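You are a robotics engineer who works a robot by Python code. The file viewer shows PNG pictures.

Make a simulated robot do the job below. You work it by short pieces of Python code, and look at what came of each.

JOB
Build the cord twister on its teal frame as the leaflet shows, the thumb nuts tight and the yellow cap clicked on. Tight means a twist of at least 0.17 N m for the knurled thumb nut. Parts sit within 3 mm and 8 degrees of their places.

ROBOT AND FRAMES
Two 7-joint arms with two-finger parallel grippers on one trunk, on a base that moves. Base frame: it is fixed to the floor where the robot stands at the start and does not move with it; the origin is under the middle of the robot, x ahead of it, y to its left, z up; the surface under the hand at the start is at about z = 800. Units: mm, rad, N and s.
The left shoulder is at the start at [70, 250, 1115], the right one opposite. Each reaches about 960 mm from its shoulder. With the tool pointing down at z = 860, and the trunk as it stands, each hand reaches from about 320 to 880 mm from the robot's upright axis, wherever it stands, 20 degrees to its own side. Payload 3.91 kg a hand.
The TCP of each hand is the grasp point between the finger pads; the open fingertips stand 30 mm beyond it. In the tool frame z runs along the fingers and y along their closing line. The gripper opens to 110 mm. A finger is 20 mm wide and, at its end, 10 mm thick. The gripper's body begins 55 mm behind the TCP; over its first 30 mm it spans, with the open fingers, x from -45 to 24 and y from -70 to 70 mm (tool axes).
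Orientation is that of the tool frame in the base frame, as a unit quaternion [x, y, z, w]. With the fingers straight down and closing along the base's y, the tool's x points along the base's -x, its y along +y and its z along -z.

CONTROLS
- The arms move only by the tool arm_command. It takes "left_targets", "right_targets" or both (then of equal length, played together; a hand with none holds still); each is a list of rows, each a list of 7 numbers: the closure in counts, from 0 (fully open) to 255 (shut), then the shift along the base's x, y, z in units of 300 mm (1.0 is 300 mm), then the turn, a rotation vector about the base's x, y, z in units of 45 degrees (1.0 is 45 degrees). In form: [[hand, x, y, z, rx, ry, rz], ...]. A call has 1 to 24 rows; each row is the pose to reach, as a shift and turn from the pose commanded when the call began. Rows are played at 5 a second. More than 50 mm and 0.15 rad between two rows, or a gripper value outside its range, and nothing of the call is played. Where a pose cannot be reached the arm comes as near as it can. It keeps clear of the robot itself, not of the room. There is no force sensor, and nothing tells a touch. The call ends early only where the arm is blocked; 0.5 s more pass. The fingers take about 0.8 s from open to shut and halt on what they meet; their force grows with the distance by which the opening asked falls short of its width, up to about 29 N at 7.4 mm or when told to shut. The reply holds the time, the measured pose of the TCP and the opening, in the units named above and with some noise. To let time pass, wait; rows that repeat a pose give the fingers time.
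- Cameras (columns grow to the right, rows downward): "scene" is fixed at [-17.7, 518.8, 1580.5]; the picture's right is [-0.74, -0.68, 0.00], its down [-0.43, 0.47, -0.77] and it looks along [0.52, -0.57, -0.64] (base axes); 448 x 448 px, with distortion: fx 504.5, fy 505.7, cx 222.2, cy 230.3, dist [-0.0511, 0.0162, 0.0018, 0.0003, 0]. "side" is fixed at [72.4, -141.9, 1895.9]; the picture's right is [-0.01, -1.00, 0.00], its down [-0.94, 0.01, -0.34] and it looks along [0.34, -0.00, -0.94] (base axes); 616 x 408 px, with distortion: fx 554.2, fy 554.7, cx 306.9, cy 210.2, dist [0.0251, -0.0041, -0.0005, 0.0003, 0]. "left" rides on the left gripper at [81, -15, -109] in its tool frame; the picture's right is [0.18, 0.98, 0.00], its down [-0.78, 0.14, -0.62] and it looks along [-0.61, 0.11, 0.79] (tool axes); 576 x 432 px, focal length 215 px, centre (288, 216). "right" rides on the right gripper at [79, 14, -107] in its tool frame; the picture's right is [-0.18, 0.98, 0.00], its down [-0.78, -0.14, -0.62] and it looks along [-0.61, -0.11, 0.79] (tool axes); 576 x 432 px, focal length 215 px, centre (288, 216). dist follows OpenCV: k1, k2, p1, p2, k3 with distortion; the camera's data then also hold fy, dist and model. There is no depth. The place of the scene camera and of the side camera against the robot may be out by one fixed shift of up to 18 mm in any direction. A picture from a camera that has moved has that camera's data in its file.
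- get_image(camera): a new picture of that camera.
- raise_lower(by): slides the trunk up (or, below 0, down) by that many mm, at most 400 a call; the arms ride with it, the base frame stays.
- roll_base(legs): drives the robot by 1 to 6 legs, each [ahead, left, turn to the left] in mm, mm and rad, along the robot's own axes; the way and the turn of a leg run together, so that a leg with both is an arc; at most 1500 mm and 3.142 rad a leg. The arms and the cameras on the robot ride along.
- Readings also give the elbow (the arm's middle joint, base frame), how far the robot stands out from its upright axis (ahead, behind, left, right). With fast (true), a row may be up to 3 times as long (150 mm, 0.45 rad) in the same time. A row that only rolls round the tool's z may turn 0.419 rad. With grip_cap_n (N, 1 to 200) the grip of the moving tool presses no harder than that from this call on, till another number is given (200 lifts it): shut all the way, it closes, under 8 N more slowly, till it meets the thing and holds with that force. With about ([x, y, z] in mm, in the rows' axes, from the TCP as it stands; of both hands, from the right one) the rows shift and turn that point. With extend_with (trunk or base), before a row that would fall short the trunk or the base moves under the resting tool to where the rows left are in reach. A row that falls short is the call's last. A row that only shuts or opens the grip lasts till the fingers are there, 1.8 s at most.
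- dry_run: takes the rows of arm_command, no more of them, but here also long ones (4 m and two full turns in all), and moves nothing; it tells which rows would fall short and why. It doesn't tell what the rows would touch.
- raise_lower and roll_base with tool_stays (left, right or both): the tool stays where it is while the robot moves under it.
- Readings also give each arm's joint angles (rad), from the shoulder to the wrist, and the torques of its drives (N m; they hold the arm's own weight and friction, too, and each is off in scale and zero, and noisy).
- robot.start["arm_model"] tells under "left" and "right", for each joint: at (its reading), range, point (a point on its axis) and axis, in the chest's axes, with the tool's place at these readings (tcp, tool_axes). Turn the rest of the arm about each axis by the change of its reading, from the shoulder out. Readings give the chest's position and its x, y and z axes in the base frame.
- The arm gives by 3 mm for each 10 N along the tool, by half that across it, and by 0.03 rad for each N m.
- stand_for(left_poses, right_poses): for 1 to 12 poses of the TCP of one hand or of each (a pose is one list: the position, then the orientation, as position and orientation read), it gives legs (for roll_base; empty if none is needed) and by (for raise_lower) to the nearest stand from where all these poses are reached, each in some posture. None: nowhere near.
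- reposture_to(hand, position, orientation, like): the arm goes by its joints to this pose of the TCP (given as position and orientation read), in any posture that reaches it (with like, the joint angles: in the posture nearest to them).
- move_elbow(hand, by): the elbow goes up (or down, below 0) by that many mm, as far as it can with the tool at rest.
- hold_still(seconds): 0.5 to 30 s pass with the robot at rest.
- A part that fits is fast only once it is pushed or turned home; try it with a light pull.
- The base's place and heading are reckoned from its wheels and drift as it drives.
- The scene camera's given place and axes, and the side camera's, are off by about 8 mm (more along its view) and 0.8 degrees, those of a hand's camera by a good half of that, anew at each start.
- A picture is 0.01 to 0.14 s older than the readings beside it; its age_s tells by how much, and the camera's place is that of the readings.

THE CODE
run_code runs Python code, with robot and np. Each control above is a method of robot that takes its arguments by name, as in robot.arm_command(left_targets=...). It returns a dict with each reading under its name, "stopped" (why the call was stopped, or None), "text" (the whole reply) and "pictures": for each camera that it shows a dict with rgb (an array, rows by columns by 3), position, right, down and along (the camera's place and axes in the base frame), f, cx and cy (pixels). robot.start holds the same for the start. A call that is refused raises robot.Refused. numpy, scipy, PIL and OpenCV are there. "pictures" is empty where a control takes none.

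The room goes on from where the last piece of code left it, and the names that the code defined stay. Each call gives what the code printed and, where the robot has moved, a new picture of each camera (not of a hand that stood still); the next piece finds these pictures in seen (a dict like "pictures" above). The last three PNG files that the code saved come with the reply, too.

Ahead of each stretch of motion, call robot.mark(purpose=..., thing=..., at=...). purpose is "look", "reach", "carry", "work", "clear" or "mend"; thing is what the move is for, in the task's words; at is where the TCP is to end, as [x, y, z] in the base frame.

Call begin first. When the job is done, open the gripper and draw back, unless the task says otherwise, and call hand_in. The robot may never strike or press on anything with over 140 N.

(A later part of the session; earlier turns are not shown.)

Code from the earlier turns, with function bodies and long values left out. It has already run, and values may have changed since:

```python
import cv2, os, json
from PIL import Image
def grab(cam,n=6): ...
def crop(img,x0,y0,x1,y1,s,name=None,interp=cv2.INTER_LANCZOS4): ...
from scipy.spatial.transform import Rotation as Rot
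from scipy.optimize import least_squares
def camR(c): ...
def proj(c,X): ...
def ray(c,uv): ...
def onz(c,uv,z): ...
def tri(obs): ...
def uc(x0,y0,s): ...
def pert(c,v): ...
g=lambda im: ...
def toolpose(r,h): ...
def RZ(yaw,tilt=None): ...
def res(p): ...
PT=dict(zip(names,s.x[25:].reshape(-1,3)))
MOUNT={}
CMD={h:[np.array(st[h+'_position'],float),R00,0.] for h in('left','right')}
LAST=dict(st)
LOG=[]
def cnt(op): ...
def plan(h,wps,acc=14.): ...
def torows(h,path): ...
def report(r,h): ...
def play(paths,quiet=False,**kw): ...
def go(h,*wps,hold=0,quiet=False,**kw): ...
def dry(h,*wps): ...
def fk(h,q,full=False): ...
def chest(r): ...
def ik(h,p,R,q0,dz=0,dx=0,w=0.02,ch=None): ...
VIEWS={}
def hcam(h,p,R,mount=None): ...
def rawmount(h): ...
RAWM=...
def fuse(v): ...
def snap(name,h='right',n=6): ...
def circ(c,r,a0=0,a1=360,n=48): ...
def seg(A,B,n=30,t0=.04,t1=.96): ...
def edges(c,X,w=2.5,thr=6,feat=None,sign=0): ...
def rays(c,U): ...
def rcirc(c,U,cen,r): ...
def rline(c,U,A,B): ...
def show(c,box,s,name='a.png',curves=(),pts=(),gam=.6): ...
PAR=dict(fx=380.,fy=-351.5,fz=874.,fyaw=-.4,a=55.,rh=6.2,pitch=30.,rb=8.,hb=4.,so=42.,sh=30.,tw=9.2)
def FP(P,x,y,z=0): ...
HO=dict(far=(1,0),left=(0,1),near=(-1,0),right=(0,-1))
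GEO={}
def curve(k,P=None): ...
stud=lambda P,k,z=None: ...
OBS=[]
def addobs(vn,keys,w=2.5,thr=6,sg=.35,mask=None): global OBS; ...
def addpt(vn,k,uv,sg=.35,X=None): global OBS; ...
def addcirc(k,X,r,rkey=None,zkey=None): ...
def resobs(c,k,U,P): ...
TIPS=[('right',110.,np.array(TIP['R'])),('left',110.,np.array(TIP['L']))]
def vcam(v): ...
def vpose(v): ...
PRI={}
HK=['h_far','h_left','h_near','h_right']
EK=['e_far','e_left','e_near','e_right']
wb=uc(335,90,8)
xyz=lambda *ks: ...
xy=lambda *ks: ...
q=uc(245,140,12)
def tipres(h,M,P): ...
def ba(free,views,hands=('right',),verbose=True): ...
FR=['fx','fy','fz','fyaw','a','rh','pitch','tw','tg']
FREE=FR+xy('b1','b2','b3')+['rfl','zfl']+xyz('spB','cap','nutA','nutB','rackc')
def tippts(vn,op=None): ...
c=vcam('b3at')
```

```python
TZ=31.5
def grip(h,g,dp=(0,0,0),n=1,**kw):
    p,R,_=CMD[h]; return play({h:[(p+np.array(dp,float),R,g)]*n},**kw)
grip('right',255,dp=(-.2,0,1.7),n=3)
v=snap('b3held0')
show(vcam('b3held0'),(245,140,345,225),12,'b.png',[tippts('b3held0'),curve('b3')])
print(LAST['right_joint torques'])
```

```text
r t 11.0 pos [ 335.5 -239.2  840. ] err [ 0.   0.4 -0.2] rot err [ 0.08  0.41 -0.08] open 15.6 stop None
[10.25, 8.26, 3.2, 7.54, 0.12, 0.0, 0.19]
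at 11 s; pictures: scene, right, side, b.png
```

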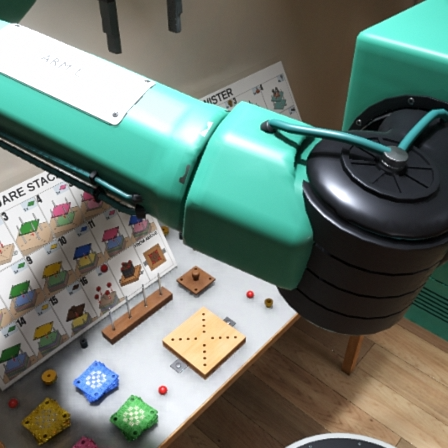

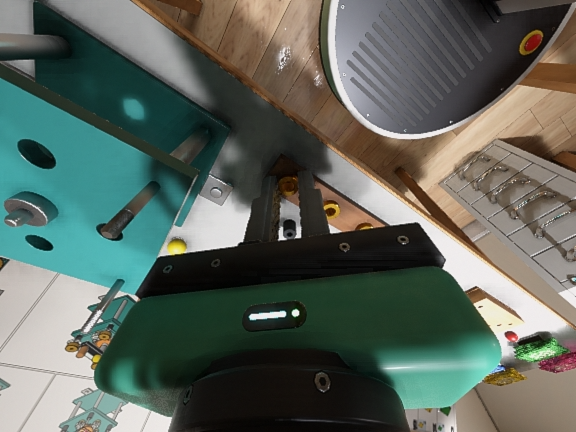

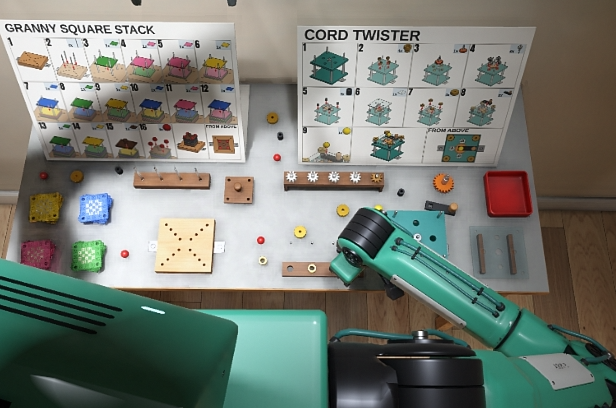

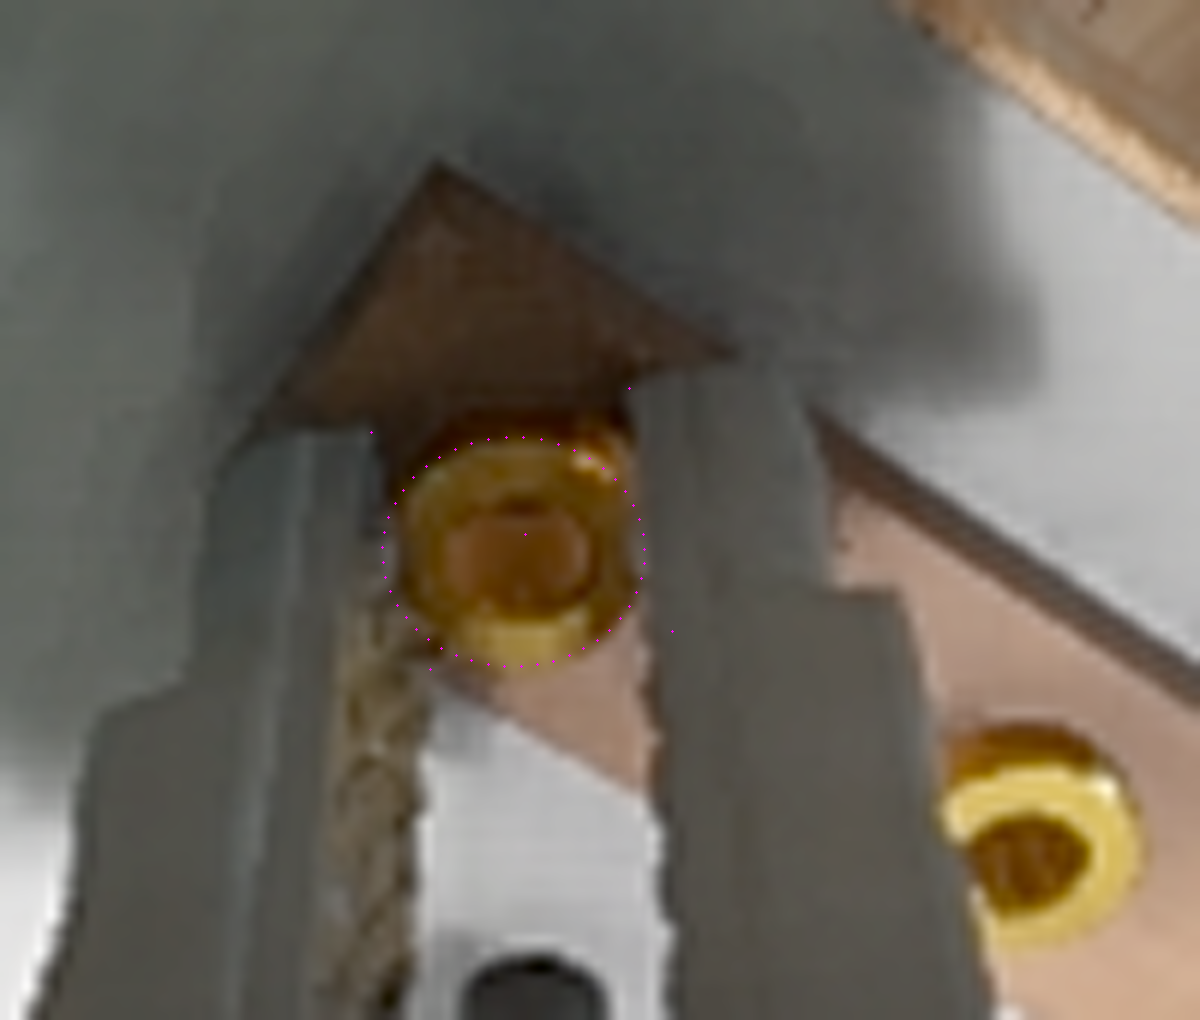

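```python
def intool(vn,X):
    p,R=vpose(vn); return R.inv().apply(np.array(X)-p)
held=intool('b3at',GEO['b3'][1](PAR)[0]); print(held)
held[1]=0
def hole(k): return GEO['h_'+k][1](PAR)[0]
R=CMD['right'][1]
tgt=hole('right')+[0,0,5+12+6]-R.apply(held); print(tgt)
robot.mark(purpose='carry',thing='brass bush',at=(tgt-[0,0,18]).round(1).tolist())
p0=CMD['right'][0]
go('right',dict(p=p0+[0,0,18],v=14,r=3),dict(p=p0+[0,0,125],r=45),dict(p=[tgt[0],tgt[1],965],r=25),dict(p=tgt,v=20))
v=snap('b3hov')
p,R=vpose('b3hov'); fl=p+R.apply(held)
show(vcam('b3hov'),(215,80,400,240),7,'a.png',[curve(k) for k in HK+EK]+[circ(fl,PAR['rfl']),circ(fl-[0,0,17],5.8)])
```

```text
[ 0.02 -0.75 26.87]
[ 379.62 -381.36  925.08]
r t 13.4 pos [ 379.4 -382.1  925.6] err [-0.22 -0.74  0.52] rot err [-0.15  0.06  0.03] open 15.6 stop None
at 13 s; pictures: scene, right, side, a.png
```

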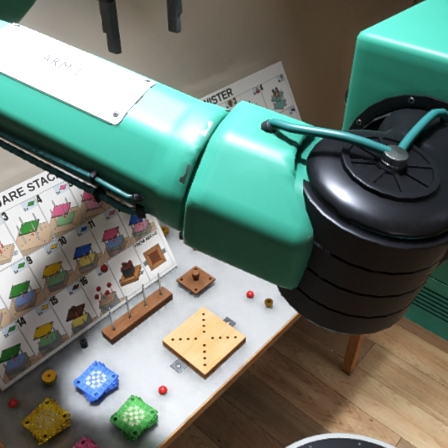

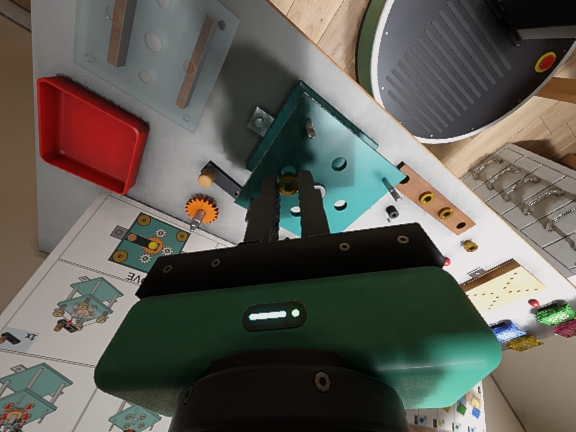

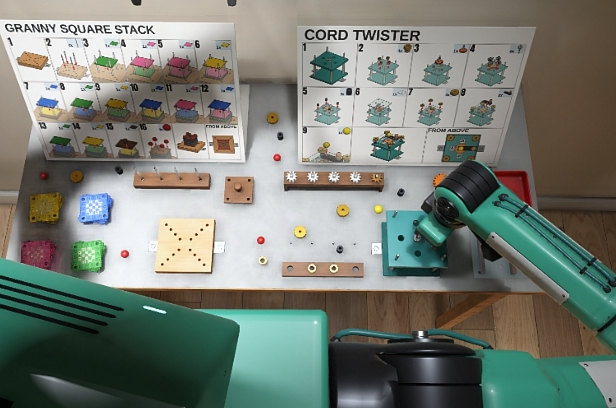

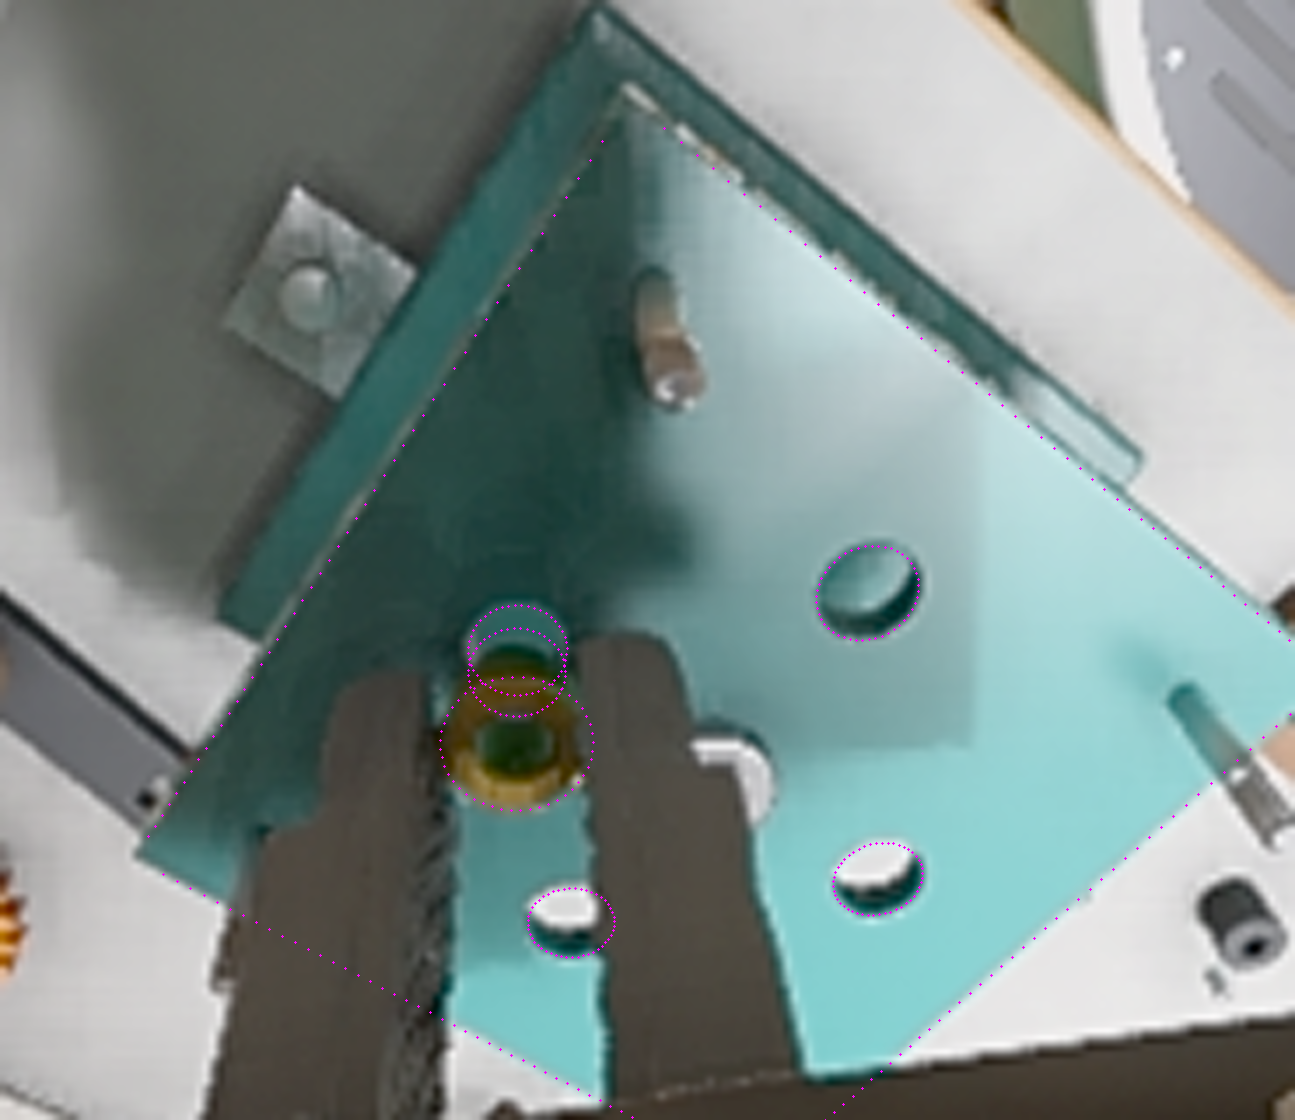

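```python
def fingermask(vn,margin=2.5):
    v=VIEWS[vn]; c=hcam(v['h'],np.zeros(3),Rot.identity()); m=np.zeros((432,576),np.uint8); y=v['op']/2+.5
    for s_ in(-1,1):
        for (za,zb,t,w) in((30.5,10,9.5,9.5),(12,-58,17,10.5)):
            X=[[a*w,s_*(y+b),z] for a in(-1,1) for b in(0,t) for z in(za,zb)]
            cv2.fillConvexPoly(m,cv2.convexHull(np.round(proj(c,X)).astype(np.int32)),1)
    body=np.array([(130,262),(150,255),(440,220),(470,270),(510,432),(90,432)]) if v['h']=='right' else np.array([(35,270),(60,240),(100,240),(440,278),(576,432),(0,432),(0,330)])
    cv2.fillConvexPoly(m,cv2.convexHull(body.astype(np.int32)),1)
    k=int(2*margin+1); m=cv2.dilate(m,np.ones((k,k),np.uint8))
    return lambda U:m[np.clip(np.round(U[:,1]).astype(int),0,431),np.clip(np.round(U[:,0]).astype(int),0,575)]==0
addobs('b3hov',['h_near','h_left','h_far','e_far','e_left'],w=1.5,mask=fingermask('b3hov'))
q=uc(215,80,7); addpt('b3hov','spB',q(1254,947))
addobs('b3hov',['b1'],w=1.5)
VL=['r0','w0','b3pre','b3at','b3hov']
ba(FREE,VL)
def fitcirc(vn,X,r,a0=0,a1=360,w=2,thr=5,mask=None,freer=False,it=2,**kw):
    c=vcam(vn) if not isinstance(vn,dict) else vn; X=np.array(X,float)
    for i in range(it):
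        U=edges(c,circ(X,r,a0,a1),w if i==0 else min(w,1.2),thr,**kw)
        if mask is not None: U=U[mask(U)]
        s=least_squares(lambda x:rcirc(c,U,np.array([x[0],x[1],X[2]]),x[2] if freer else r),[X[0],X[1],r][:3 if freer else 2],loss='cauchy',f_scale=.4)
        X[:2]=s.x[:2]; r=s.x[2] if freer else r
    return X,r,U
p,R=vpose('b3hov'); fl=p+R.apply(held)
X,r,U=fitcirc('b3hov',fl,PAR['rfl'],mask=fingermask('b3hov',1)); X2,r2,U2=fitcirc('b3hov',fl,4.6,freer=True)
print(X,X2,r2,hole('right'),intool('b3hov',X),intool('b3hov',X2))
show(vcam('b3hov'),(265,155,315,205),16,'a.png',[curve('h_right')],[U,U2])
im=VIEWS['b3hov']['rgb']
c=vcam('b3hov')
def leafview(c,y0,y1,s0,s1,sc=5):
    bl=PT['leaf_bl']; up=PT['leaf_tl']-bl; up/=np.linalg.norm(up); rt=PT['leaf_br']-bl; rt/=np.linalg.norm(rt)
    a,b=np.meshgrid(np.arange(y0,y1,1/sc),np.arange(s1,s0,-1/sc)); X=bl+a[...,None]*rt+b[...,None]*up
    u=proj(c,X.reshape(-1,3)).reshape(*a.shape,2).astype(np.float32)
    return cv2.remap(c['rgb'],u[...,0],u[...,1],cv2.INTER_CUBIC)
Image.fromarray(g(leafview(c,200,420,0,290,4.5))).save('b.png')
```

```text
fx=379.64(0.40) fy=-351.47(0.28) fz=875.36(0.74) fyaw=-0.43(0.11) a=55.00(0.04) rh=6.05(0.03) pitch=30.01(0.02) tw=9.08(0.12) tg=0.52(0.20) b1_x=336.05(0.54) b1_y=-152.85(0.68) b2_x=335.79(0.53) b2_y=-196.28(0.58) b3_x=335.39(0.48) b3_y=-239.72(0.42) rfl=8.46(0.07) zfl=812.66(1.00) spB_x=376.51(0.55) spB_y=-210.32(0.64) spB_z=812.72(1.10) cap_x=462.96(0.77) cap_y=-290.51(0.51) cap_z=804.09(1.12) nutA_x=458.32(0.98) nutA_y=-217.84(1.34) nutA_z=811.39(2.27) nutB_x=412.29(0.83) nutB_y=-129.77(2.01) nutB_z=810.42(2.49) rackc_x=348.34(0.83) rackc_y=-255.67(0.60) rackc_z=808.22(2.08)
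right [  83.05   15.36 -117.97] [ 0.05 -0.23  0.34] sd [0.45 0.28 0.67 0.11 0.14 0.18]
r0 [ 0.2  -0.18  0.05 -0.   -0.01 -0.02] med|e| 0.21
w0 [-0.71  0.38 -0.5  -0.    0.03  0.01] med|e| 0.16
b3pre [ 0.31 -0.03  0.43  0.01 -0.02 -0.01] med|e| 0.15
b3at [-0.08 -0.39  0.14 -0.01  0.01  0.  ] med|e| 0.17
b3hov [ 0.28  0.23 -0.12  0.01  0.    0.01] med|e| 0.13
[ 379.83 -381.85  898.35] [ 380.45 -380.75  898.35] 3.970159898586704 [ 379.42 -381.47  875.36] [ 0.31 -0.37 26.87] [-0.9  -0.03 26.87]
at 13 s; pictures: a.png, b.png
```

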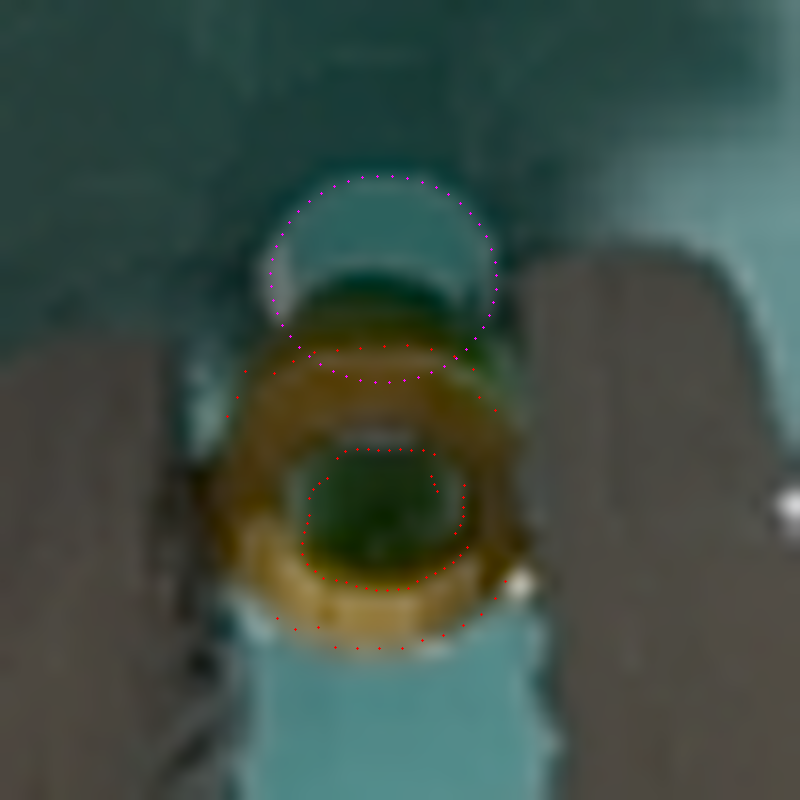

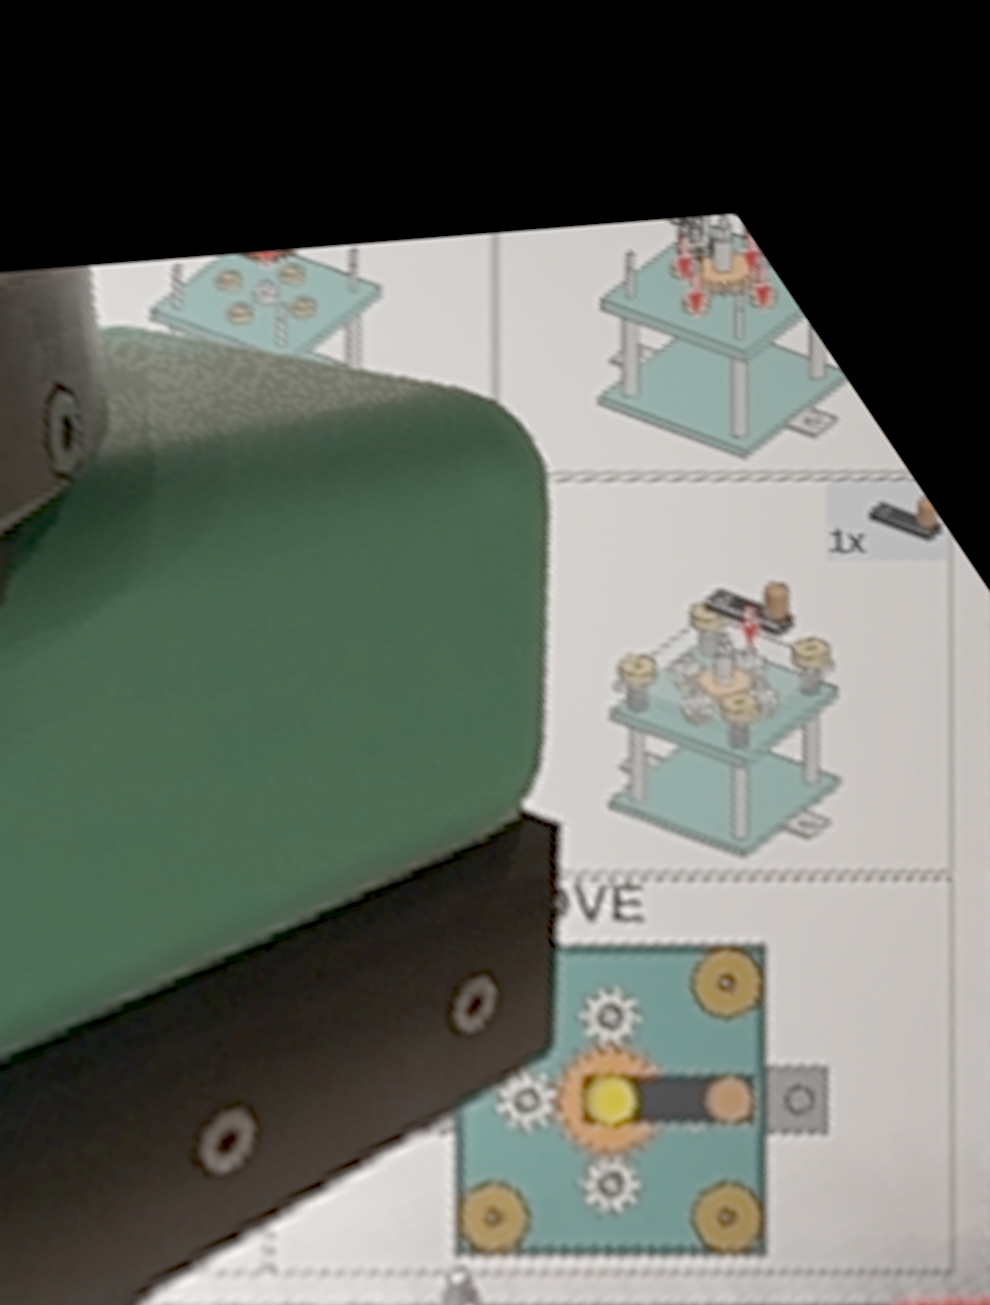

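```python
c0=CMD['right'][0]+[-.4,.15,0]
r=go('right',dict(p=[c0[0],c0[1],921],v=8,r=2),dict(p=[c0[0],c0[1],911.5],v=5))
print(r['right_joint torques'])
if r['right_position'][2]-911.5<1.6:
    robot.mark(purpose='work',thing='brass bush',at=[round(c0[0],1),round(c0[1],1),907])
    r=go('right',dict(p=[c0[0],c0[1],903.5],v=5)); print(r['right_joint torques'])
v=snap('b3in')
show(vcam('b3in'),(245,140,345,225),12,'a.png',[circ(hole('right')+[0,0,5],PAR['rfl'])]+[curve(k) for k in HK])
```

```text
r t 14.3 pos [ 378.7 -380.7  911.2] err [-0.52  0.51 -0.3 ] rot err [-0.15  0.06 -0.08] open 15.6 stop None
[10.28, 15.1, 4.81, 4.03, -0.08, -0.06, 0.29]
r t 15.0 pos [ 380.2 -380.1  907.1] err [0.98 1.11 3.6 ] rot err [-0.15  0.06 -0.08] open 15.6 stop None
[7.98, 12.22, 2.5, 1.17, -0.2, 0.14, 0.2]
at 15 s; pictures: scene, right, side, a.png
```

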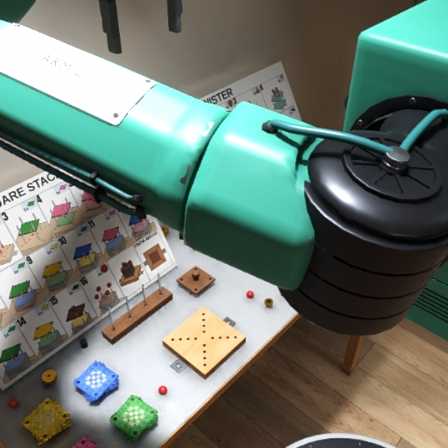

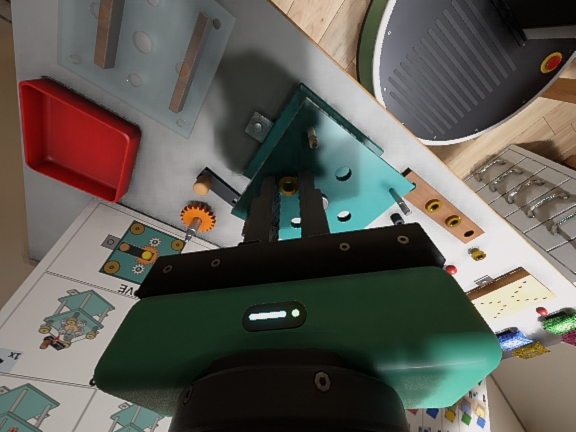

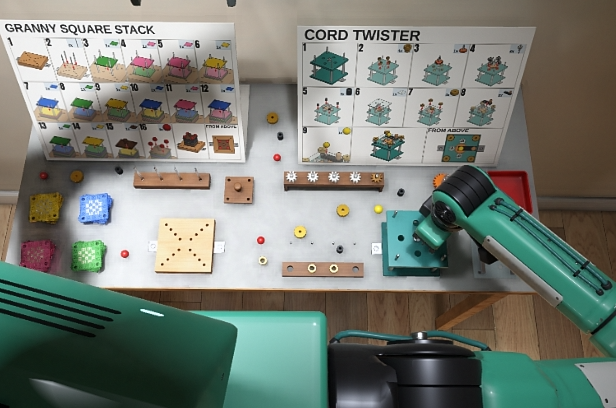

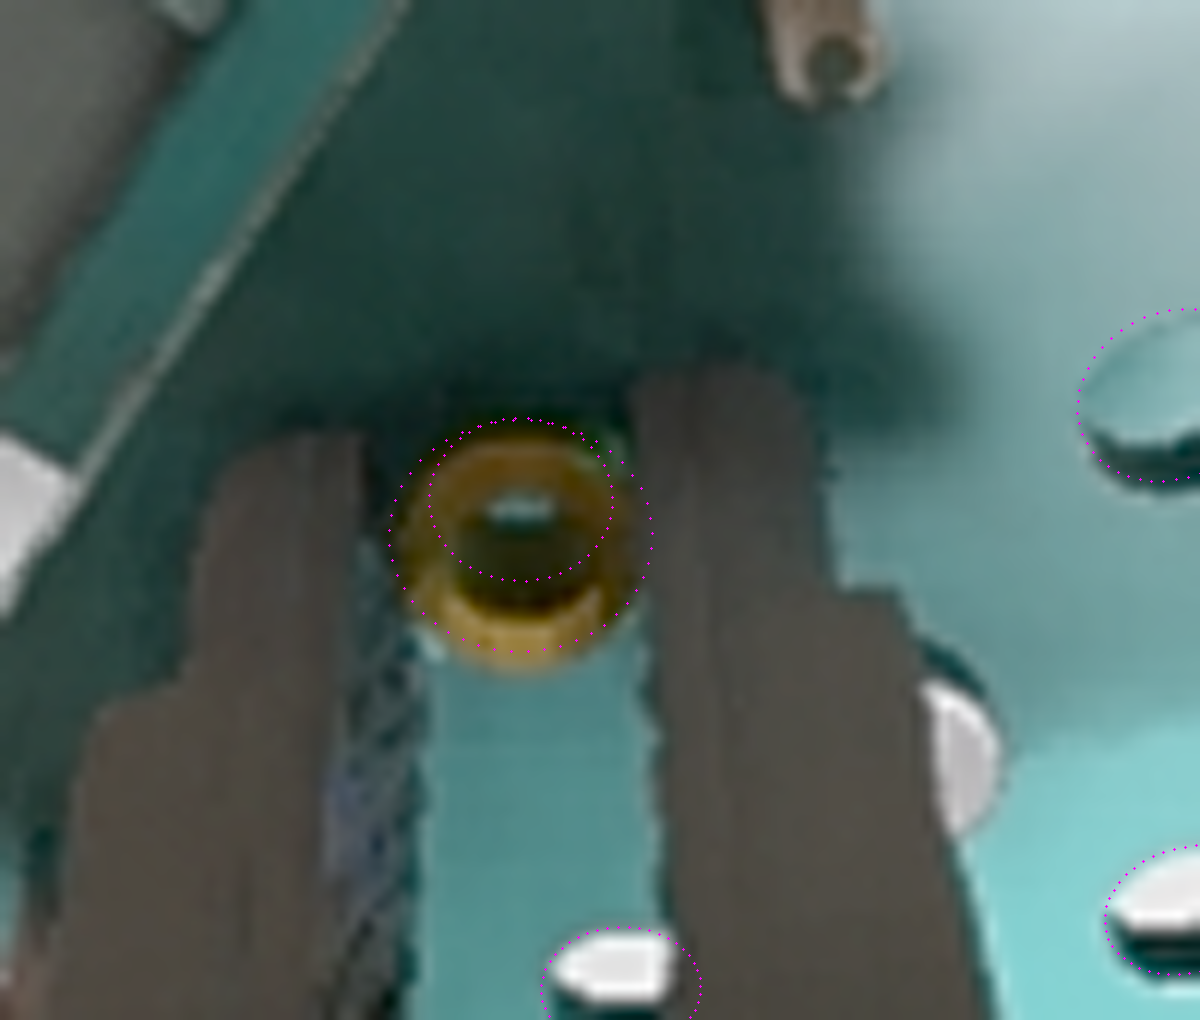

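```python
def localize(vn,keys,w=2.,verbose=True):
    v=VIEWS[vn]; m=fingermask(vn)
    for ww in(w,1.1):
        addobs(vn,keys,w=ww,mask=m); ob=[o for o in OBS if o[0]==vn]
        def f(d):
            c=hcam(v['h'],v['p']+d[:3],Rot.from_rotvec(d[3:]/100)*v['R']); r=[d[:3]/.55,d[3:]/.08]
            for _,k,U,sg in ob:
                e=resobs(c,k,U,PAR); r.append(np.sign(e)*np.sqrt(np.log1p((e/.6)**2))*.6/sg)
            return np.concatenate(r)
        s=least_squares(f,v.get('d',np.zeros(6))*[1,1,1,100,100,100]); v['d']=s.x*[1,1,1,.01,.01,.01]
    p,R=vpose(vn)
    if verbose: print(vn,'pose',p,'d',v['d'][:3],'vs cmd',p-v['cmd'][0],'sd',np.sqrt(np.diag(np.linalg.inv(s.jac.T@s.jac)))[:3],[(o[1],len(o[2])) for o in ob])
    return p,R
localize('b3in',['h_near','h_left','h_far','e_far','e_left'])
r=go('right',dict(p=[c0[0],c0[1],909.8],v=5)); print(r['right_joint torques'])
v=snap('b3pull'); localize('b3pull',['h_near','h_left','h_far','e_far','e_left'])
a=show(vcam('b3in'),(265,140,365,235),7,None,[curve(k) for k in HK]); b=show(vcam('b3pull'),(265,140,365,235),7,None,[curve(k) for k in HK])
Image.fromarray(np.hstack([a,b])).save('a.png')
```

```text
b3in pose [ 379.88 -381.18  907.84] d [-0.27 -0.65  0.03] vs cmd [0.66 0.03 4.34] sd [0.17 0.21 0.29] [('h_near', 45), ('h_left', 47), ('h_far', 24), ('e_left', 22)]
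r t 15.7 pos [ 379.7 -381.3  909.9] err [ 0.48 -0.09  0.1 ] rot err [-0.04  0.11 -0.08] open 15.6 stop None
[10.76, 15.13, 4.9, 4.85, -0.34, -0.28, 0.28]
b3pull pose [ 379.64 -381.58  909.54] d [ 0.21 -0.55 -0.83] vs cmd [ 0.42 -0.37 -0.26] sd [0.17 0.21 0.3 ] [('h_near', 45), ('h_left', 48), ('h_far', 23), ('e_left', 22)]
at 16 s; pictures: scene, side, a.png
```

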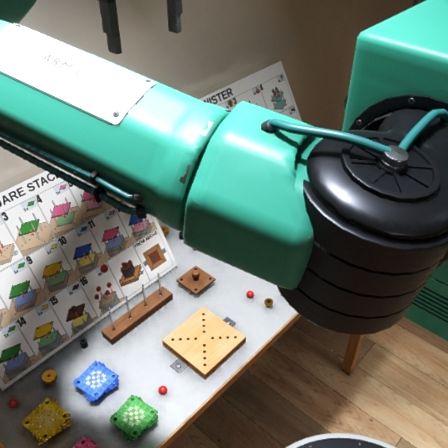

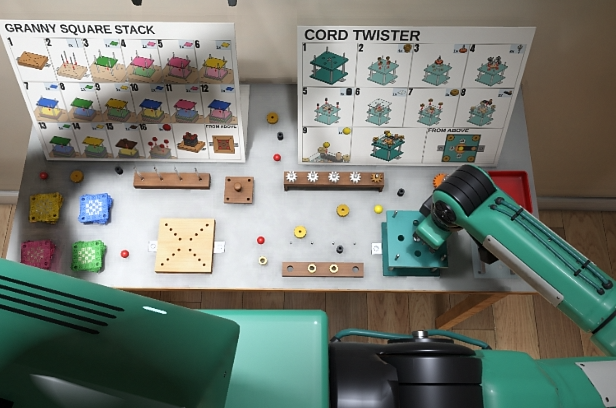

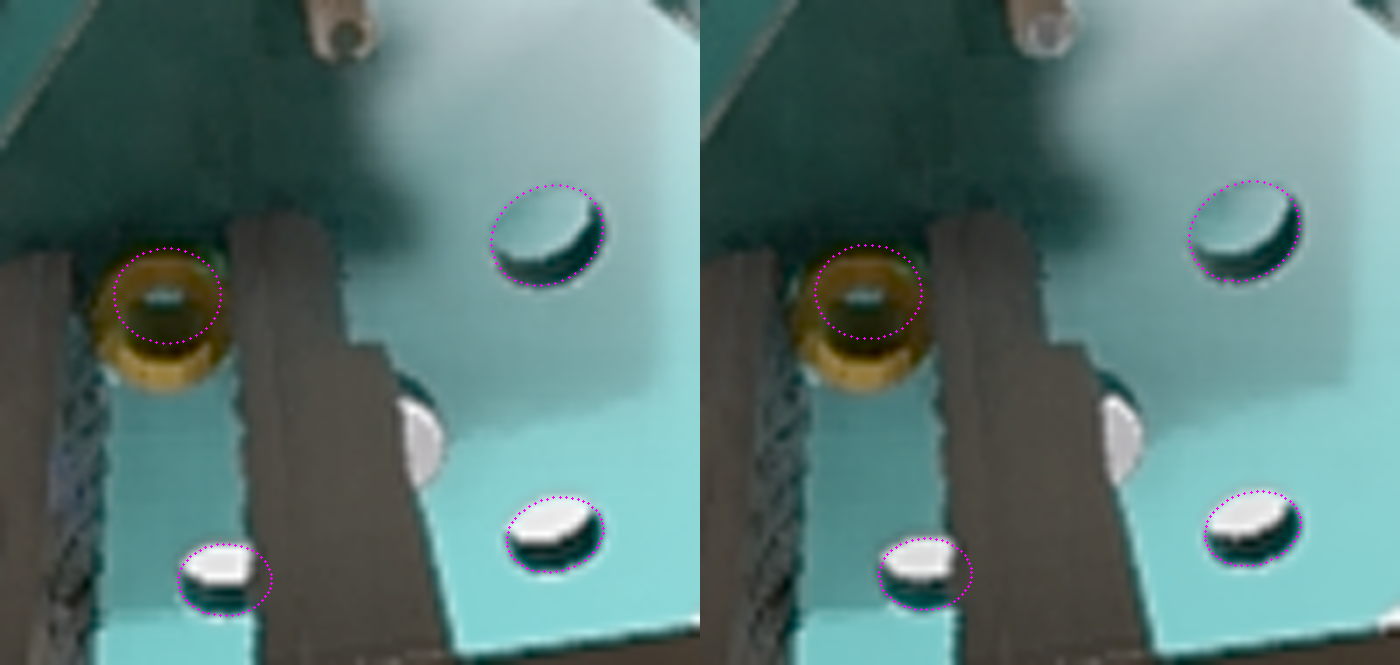

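```python
r=go('right',dict(p=[c0[0]+.3,c0[1],898.5],v=6)); print(r['right_joint torques'])
v=snap('b3in2'); localize('b3in2',['h_near','h_left','h_far','e_far','e_left'])
a=show(vcam('b3in'),(265,140,365,235),7,None,[curve(k) for k in HK]); b=show(vcam('b3in2'),(265,140,365,235),7,None,[curve(k) for k in HK])
Image.fromarray(np.hstack([a,b])).save('a.png')
```

```text
r t 16.4 pos [ 379.1 -381.2  908.2] err [-0.42  0.01  9.7 ] rot err [-0.11 -0.04  0.03] open 15.6 stop None
[5.48, 10.41, 0.1, -1.7, -0.22, 0.7, 0.27]
b3in2 pose [ 379.7  -381.45  908.15] d [ 0.6  -0.18 -0.05] vs cmd [ 0.19 -0.24  9.65] sd [0.17 0.21 0.29] [('h_near', 45), ('h_left', 47), ('h_far', 23), ('e_left', 22)]
at 16 s; pictures: scene, side, a.png
```

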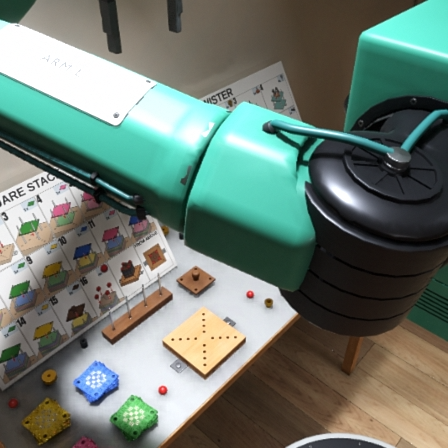

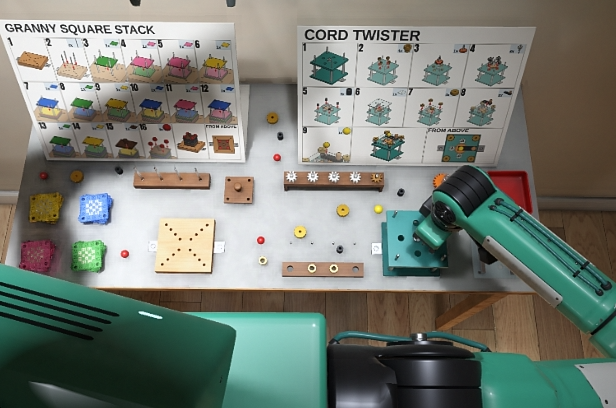

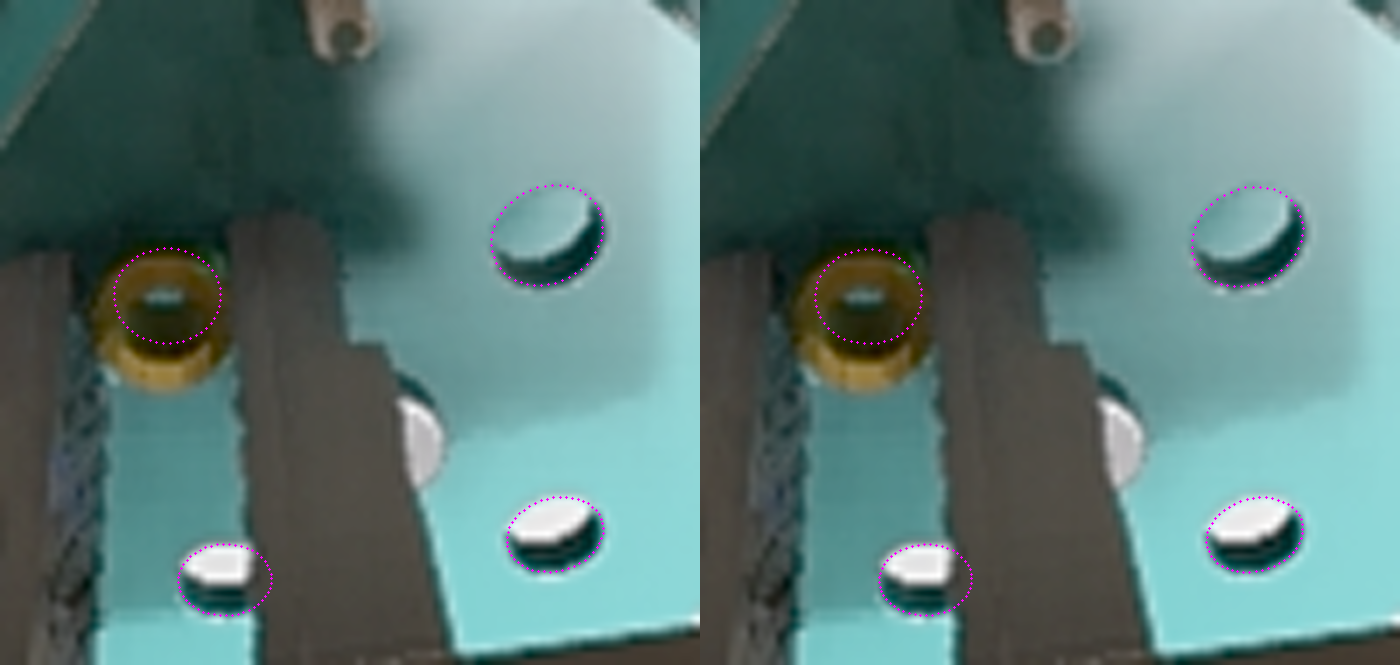

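```python
TZ=32.3
def release(h,z,op,n=2):
    p,R,g_=CMD[h]; q=np.array([p[0],p[1],z]); return [(q,R,g_)]+[(q,R,cnt(op))]*n
def chain(h,pre,*wps):
    keep=CMD[h]; CMD[h]=[pre[-1][0],pre[-1][1],pre[-1][2]]
    try: p=plan(h,wps)
    finally: CMD[h]=keep
    return pre+p
def cen(k): return GEO[k][1](PAR)[0]
h='right'; p0=CMD[h][0].copy()
robot.mark(purpose='clear',thing='brass bush',at=[round(p0[0],1),round(p0[1],1),908])
play({h:release(h,908.2,26,1)},quiet=True)
b=cen('b2'); G=np.array([b[0]+.2,b[1]+.1,840.7])
robot.mark(purpose='reach',thing='brass bush',at=G.round(1).tolist())
go(h,dict(p=[p0[0],p0[1],955],r=20),dict(p=[G[0],G[1],955],r=50),dict(p=G+[0,0,20],r=3),dict(p=G,v=10))
v=snap('b2at')
show(vcam('b2at'),(245,140,345,225),12,'a.png',[tippts('b2at'),curve('b2')])
show(vcam('b2at'),(0,60,345,310),4,'b.png',[curve(k) for k in HK+EK]+[circ(hole('right')+[0,0,5],PAR['rfl'])])
```

```text
r t 20.1 pos [ 335.7 -195.9  839.7] err [-0.29  0.28 -1.  ] rot err [-0.15  0.06  0.03] open 25.4 stop None
at 20 s; pictures: scene, right, side, a.png, b.png
```

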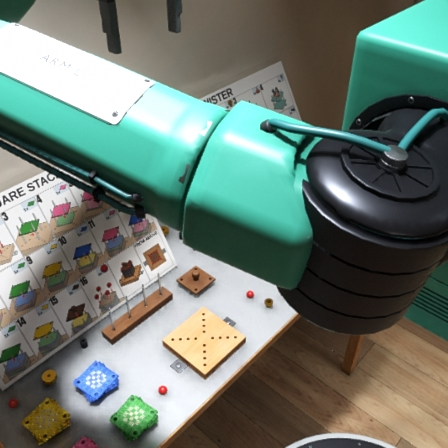

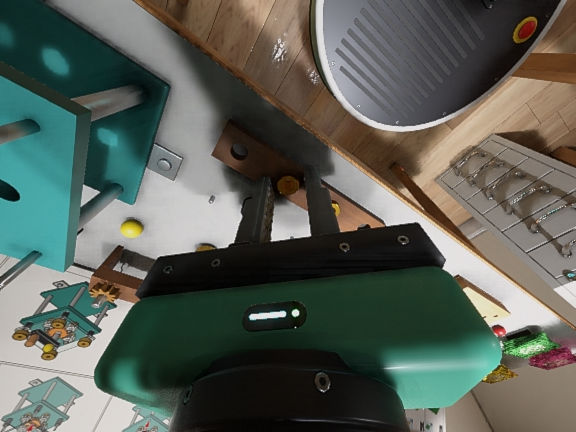

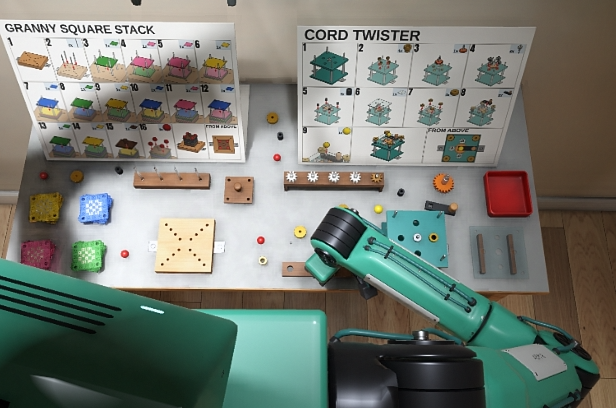

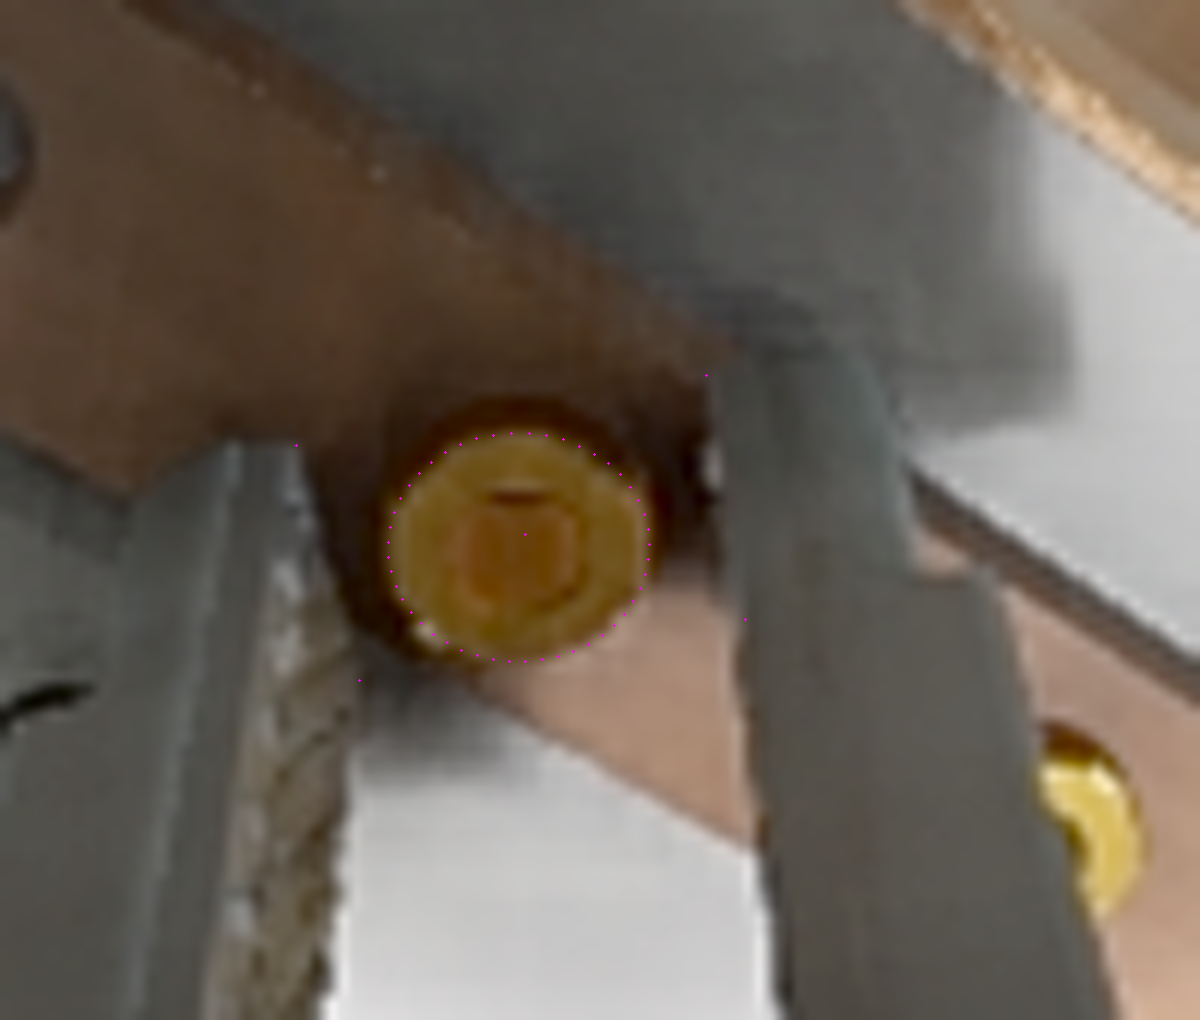

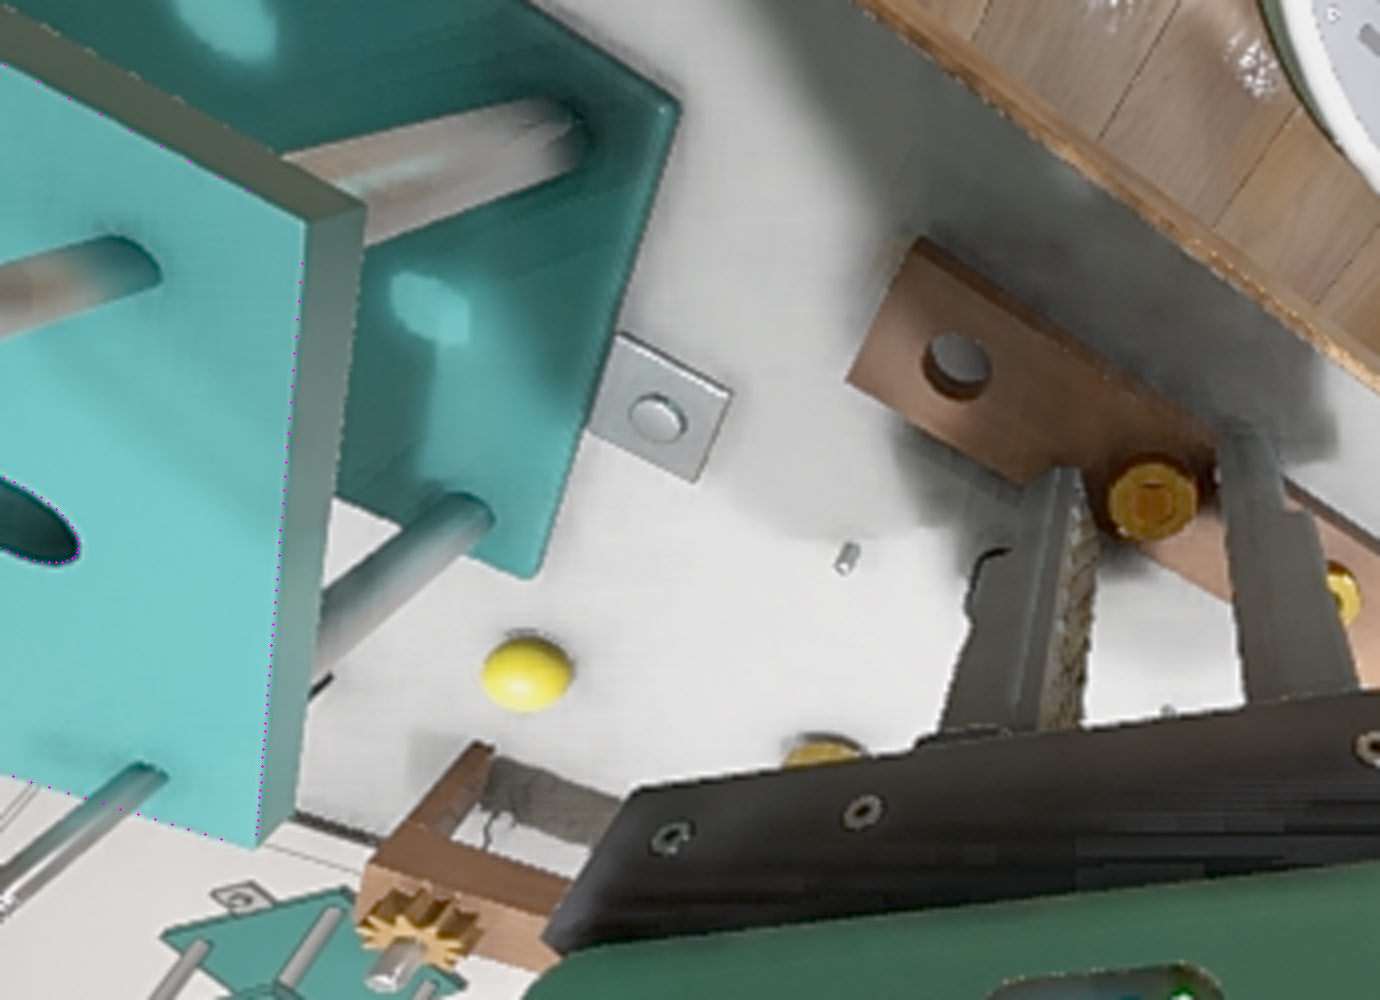

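```python
def bush_held(vn,X0):
    X,r,U=fitcirc(vn,X0,PAR['rfl'],mask=fingermask(vn,1)); t=intool(vn,X); return t
def bush_carry(vn,X0,k,name):
    global held
    held=bush_held(vn,X0); print('held',held); held[1]=-.2
    p0,R,_=CMD['right']; p0=p0.copy()
    grip('right',255,n=1)
    tgt=hole(k)+[0,0,5+14+5]-R.apply(held)
    robot.mark(purpose='carry',thing='brass bush',at=(tgt-[0,0,19]).round(1).tolist())
    go('right',dict(p=p0+[0,0,16],v=14,r=3),dict(p=[p0[0],p0[1],968],r=50),dict(p=[tgt[0],tgt[1],962],r=22),dict(p=tgt,v=20))
    return bush_check(name,k)
def bush_check(name,k):
    snap(name)
    keys=[x for x in HK if x[2:] not in FILLED and x!='h_'+k]+['e_far','e_left']+['s_'+x for x in FILLED]
    p,R=localize(name,keys); fl=p+R.apply(held)
    X,r,U=fitcirc(name,fl,PAR['rfl'],mask=fingermask(name,1))
    d1=hole(k)-fl; d2=hole(k)-X; print('offset by model',d1,'by flange fit',d2)
    show(vcam(name),(200,100,380,240),7,'a.png',[curve(x) for x in HK+EK]+[circ(fl-[0,0,14],5.8)],[U])
    return (d1[:2]+d2[:2])/2
FILLED=['right']
for k,(a,b) in HO.items(): GEO['s_'+k]=('c',lambda P,a=a,b=b:(FP(P,a*P['pitch'],b*P['pitch'],5),P['rfl']))
off=bush_carry('b2at',cen('b2'),'far','b2hov')
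```

```text
held [ 0.02 -0.56 28.03]
r t 20.6 pos [ 335.9 -195.9  839.8] err [-0.09  0.28 -0.9 ] rot err [-0.04  0.11  0.03] open 15.8 stop None
r t 23.0 pos [ 410.8 -352.9  925.5] err [ 1.28 -1.36 -1.89] rot err [-0.04  0.11  0.03] open 15.8 stop None
b2hov pose [ 410.27 -352.03  927.19] d [-0.28 -0.13  0.79] vs cmd [ 0.75 -0.5  -0.2 ] sd [0.1  0.13 0.23] [('h_left', 45), ('h_near', 48), ('e_far', 20), ('e_left', 40), ('s_right', 47)]
offset by model [ -0.7    0.47 -23.8 ] by flange fit [ -1.2    0.87 -23.8 ]
at 23 s; pictures: scene, right, side, a.png
```

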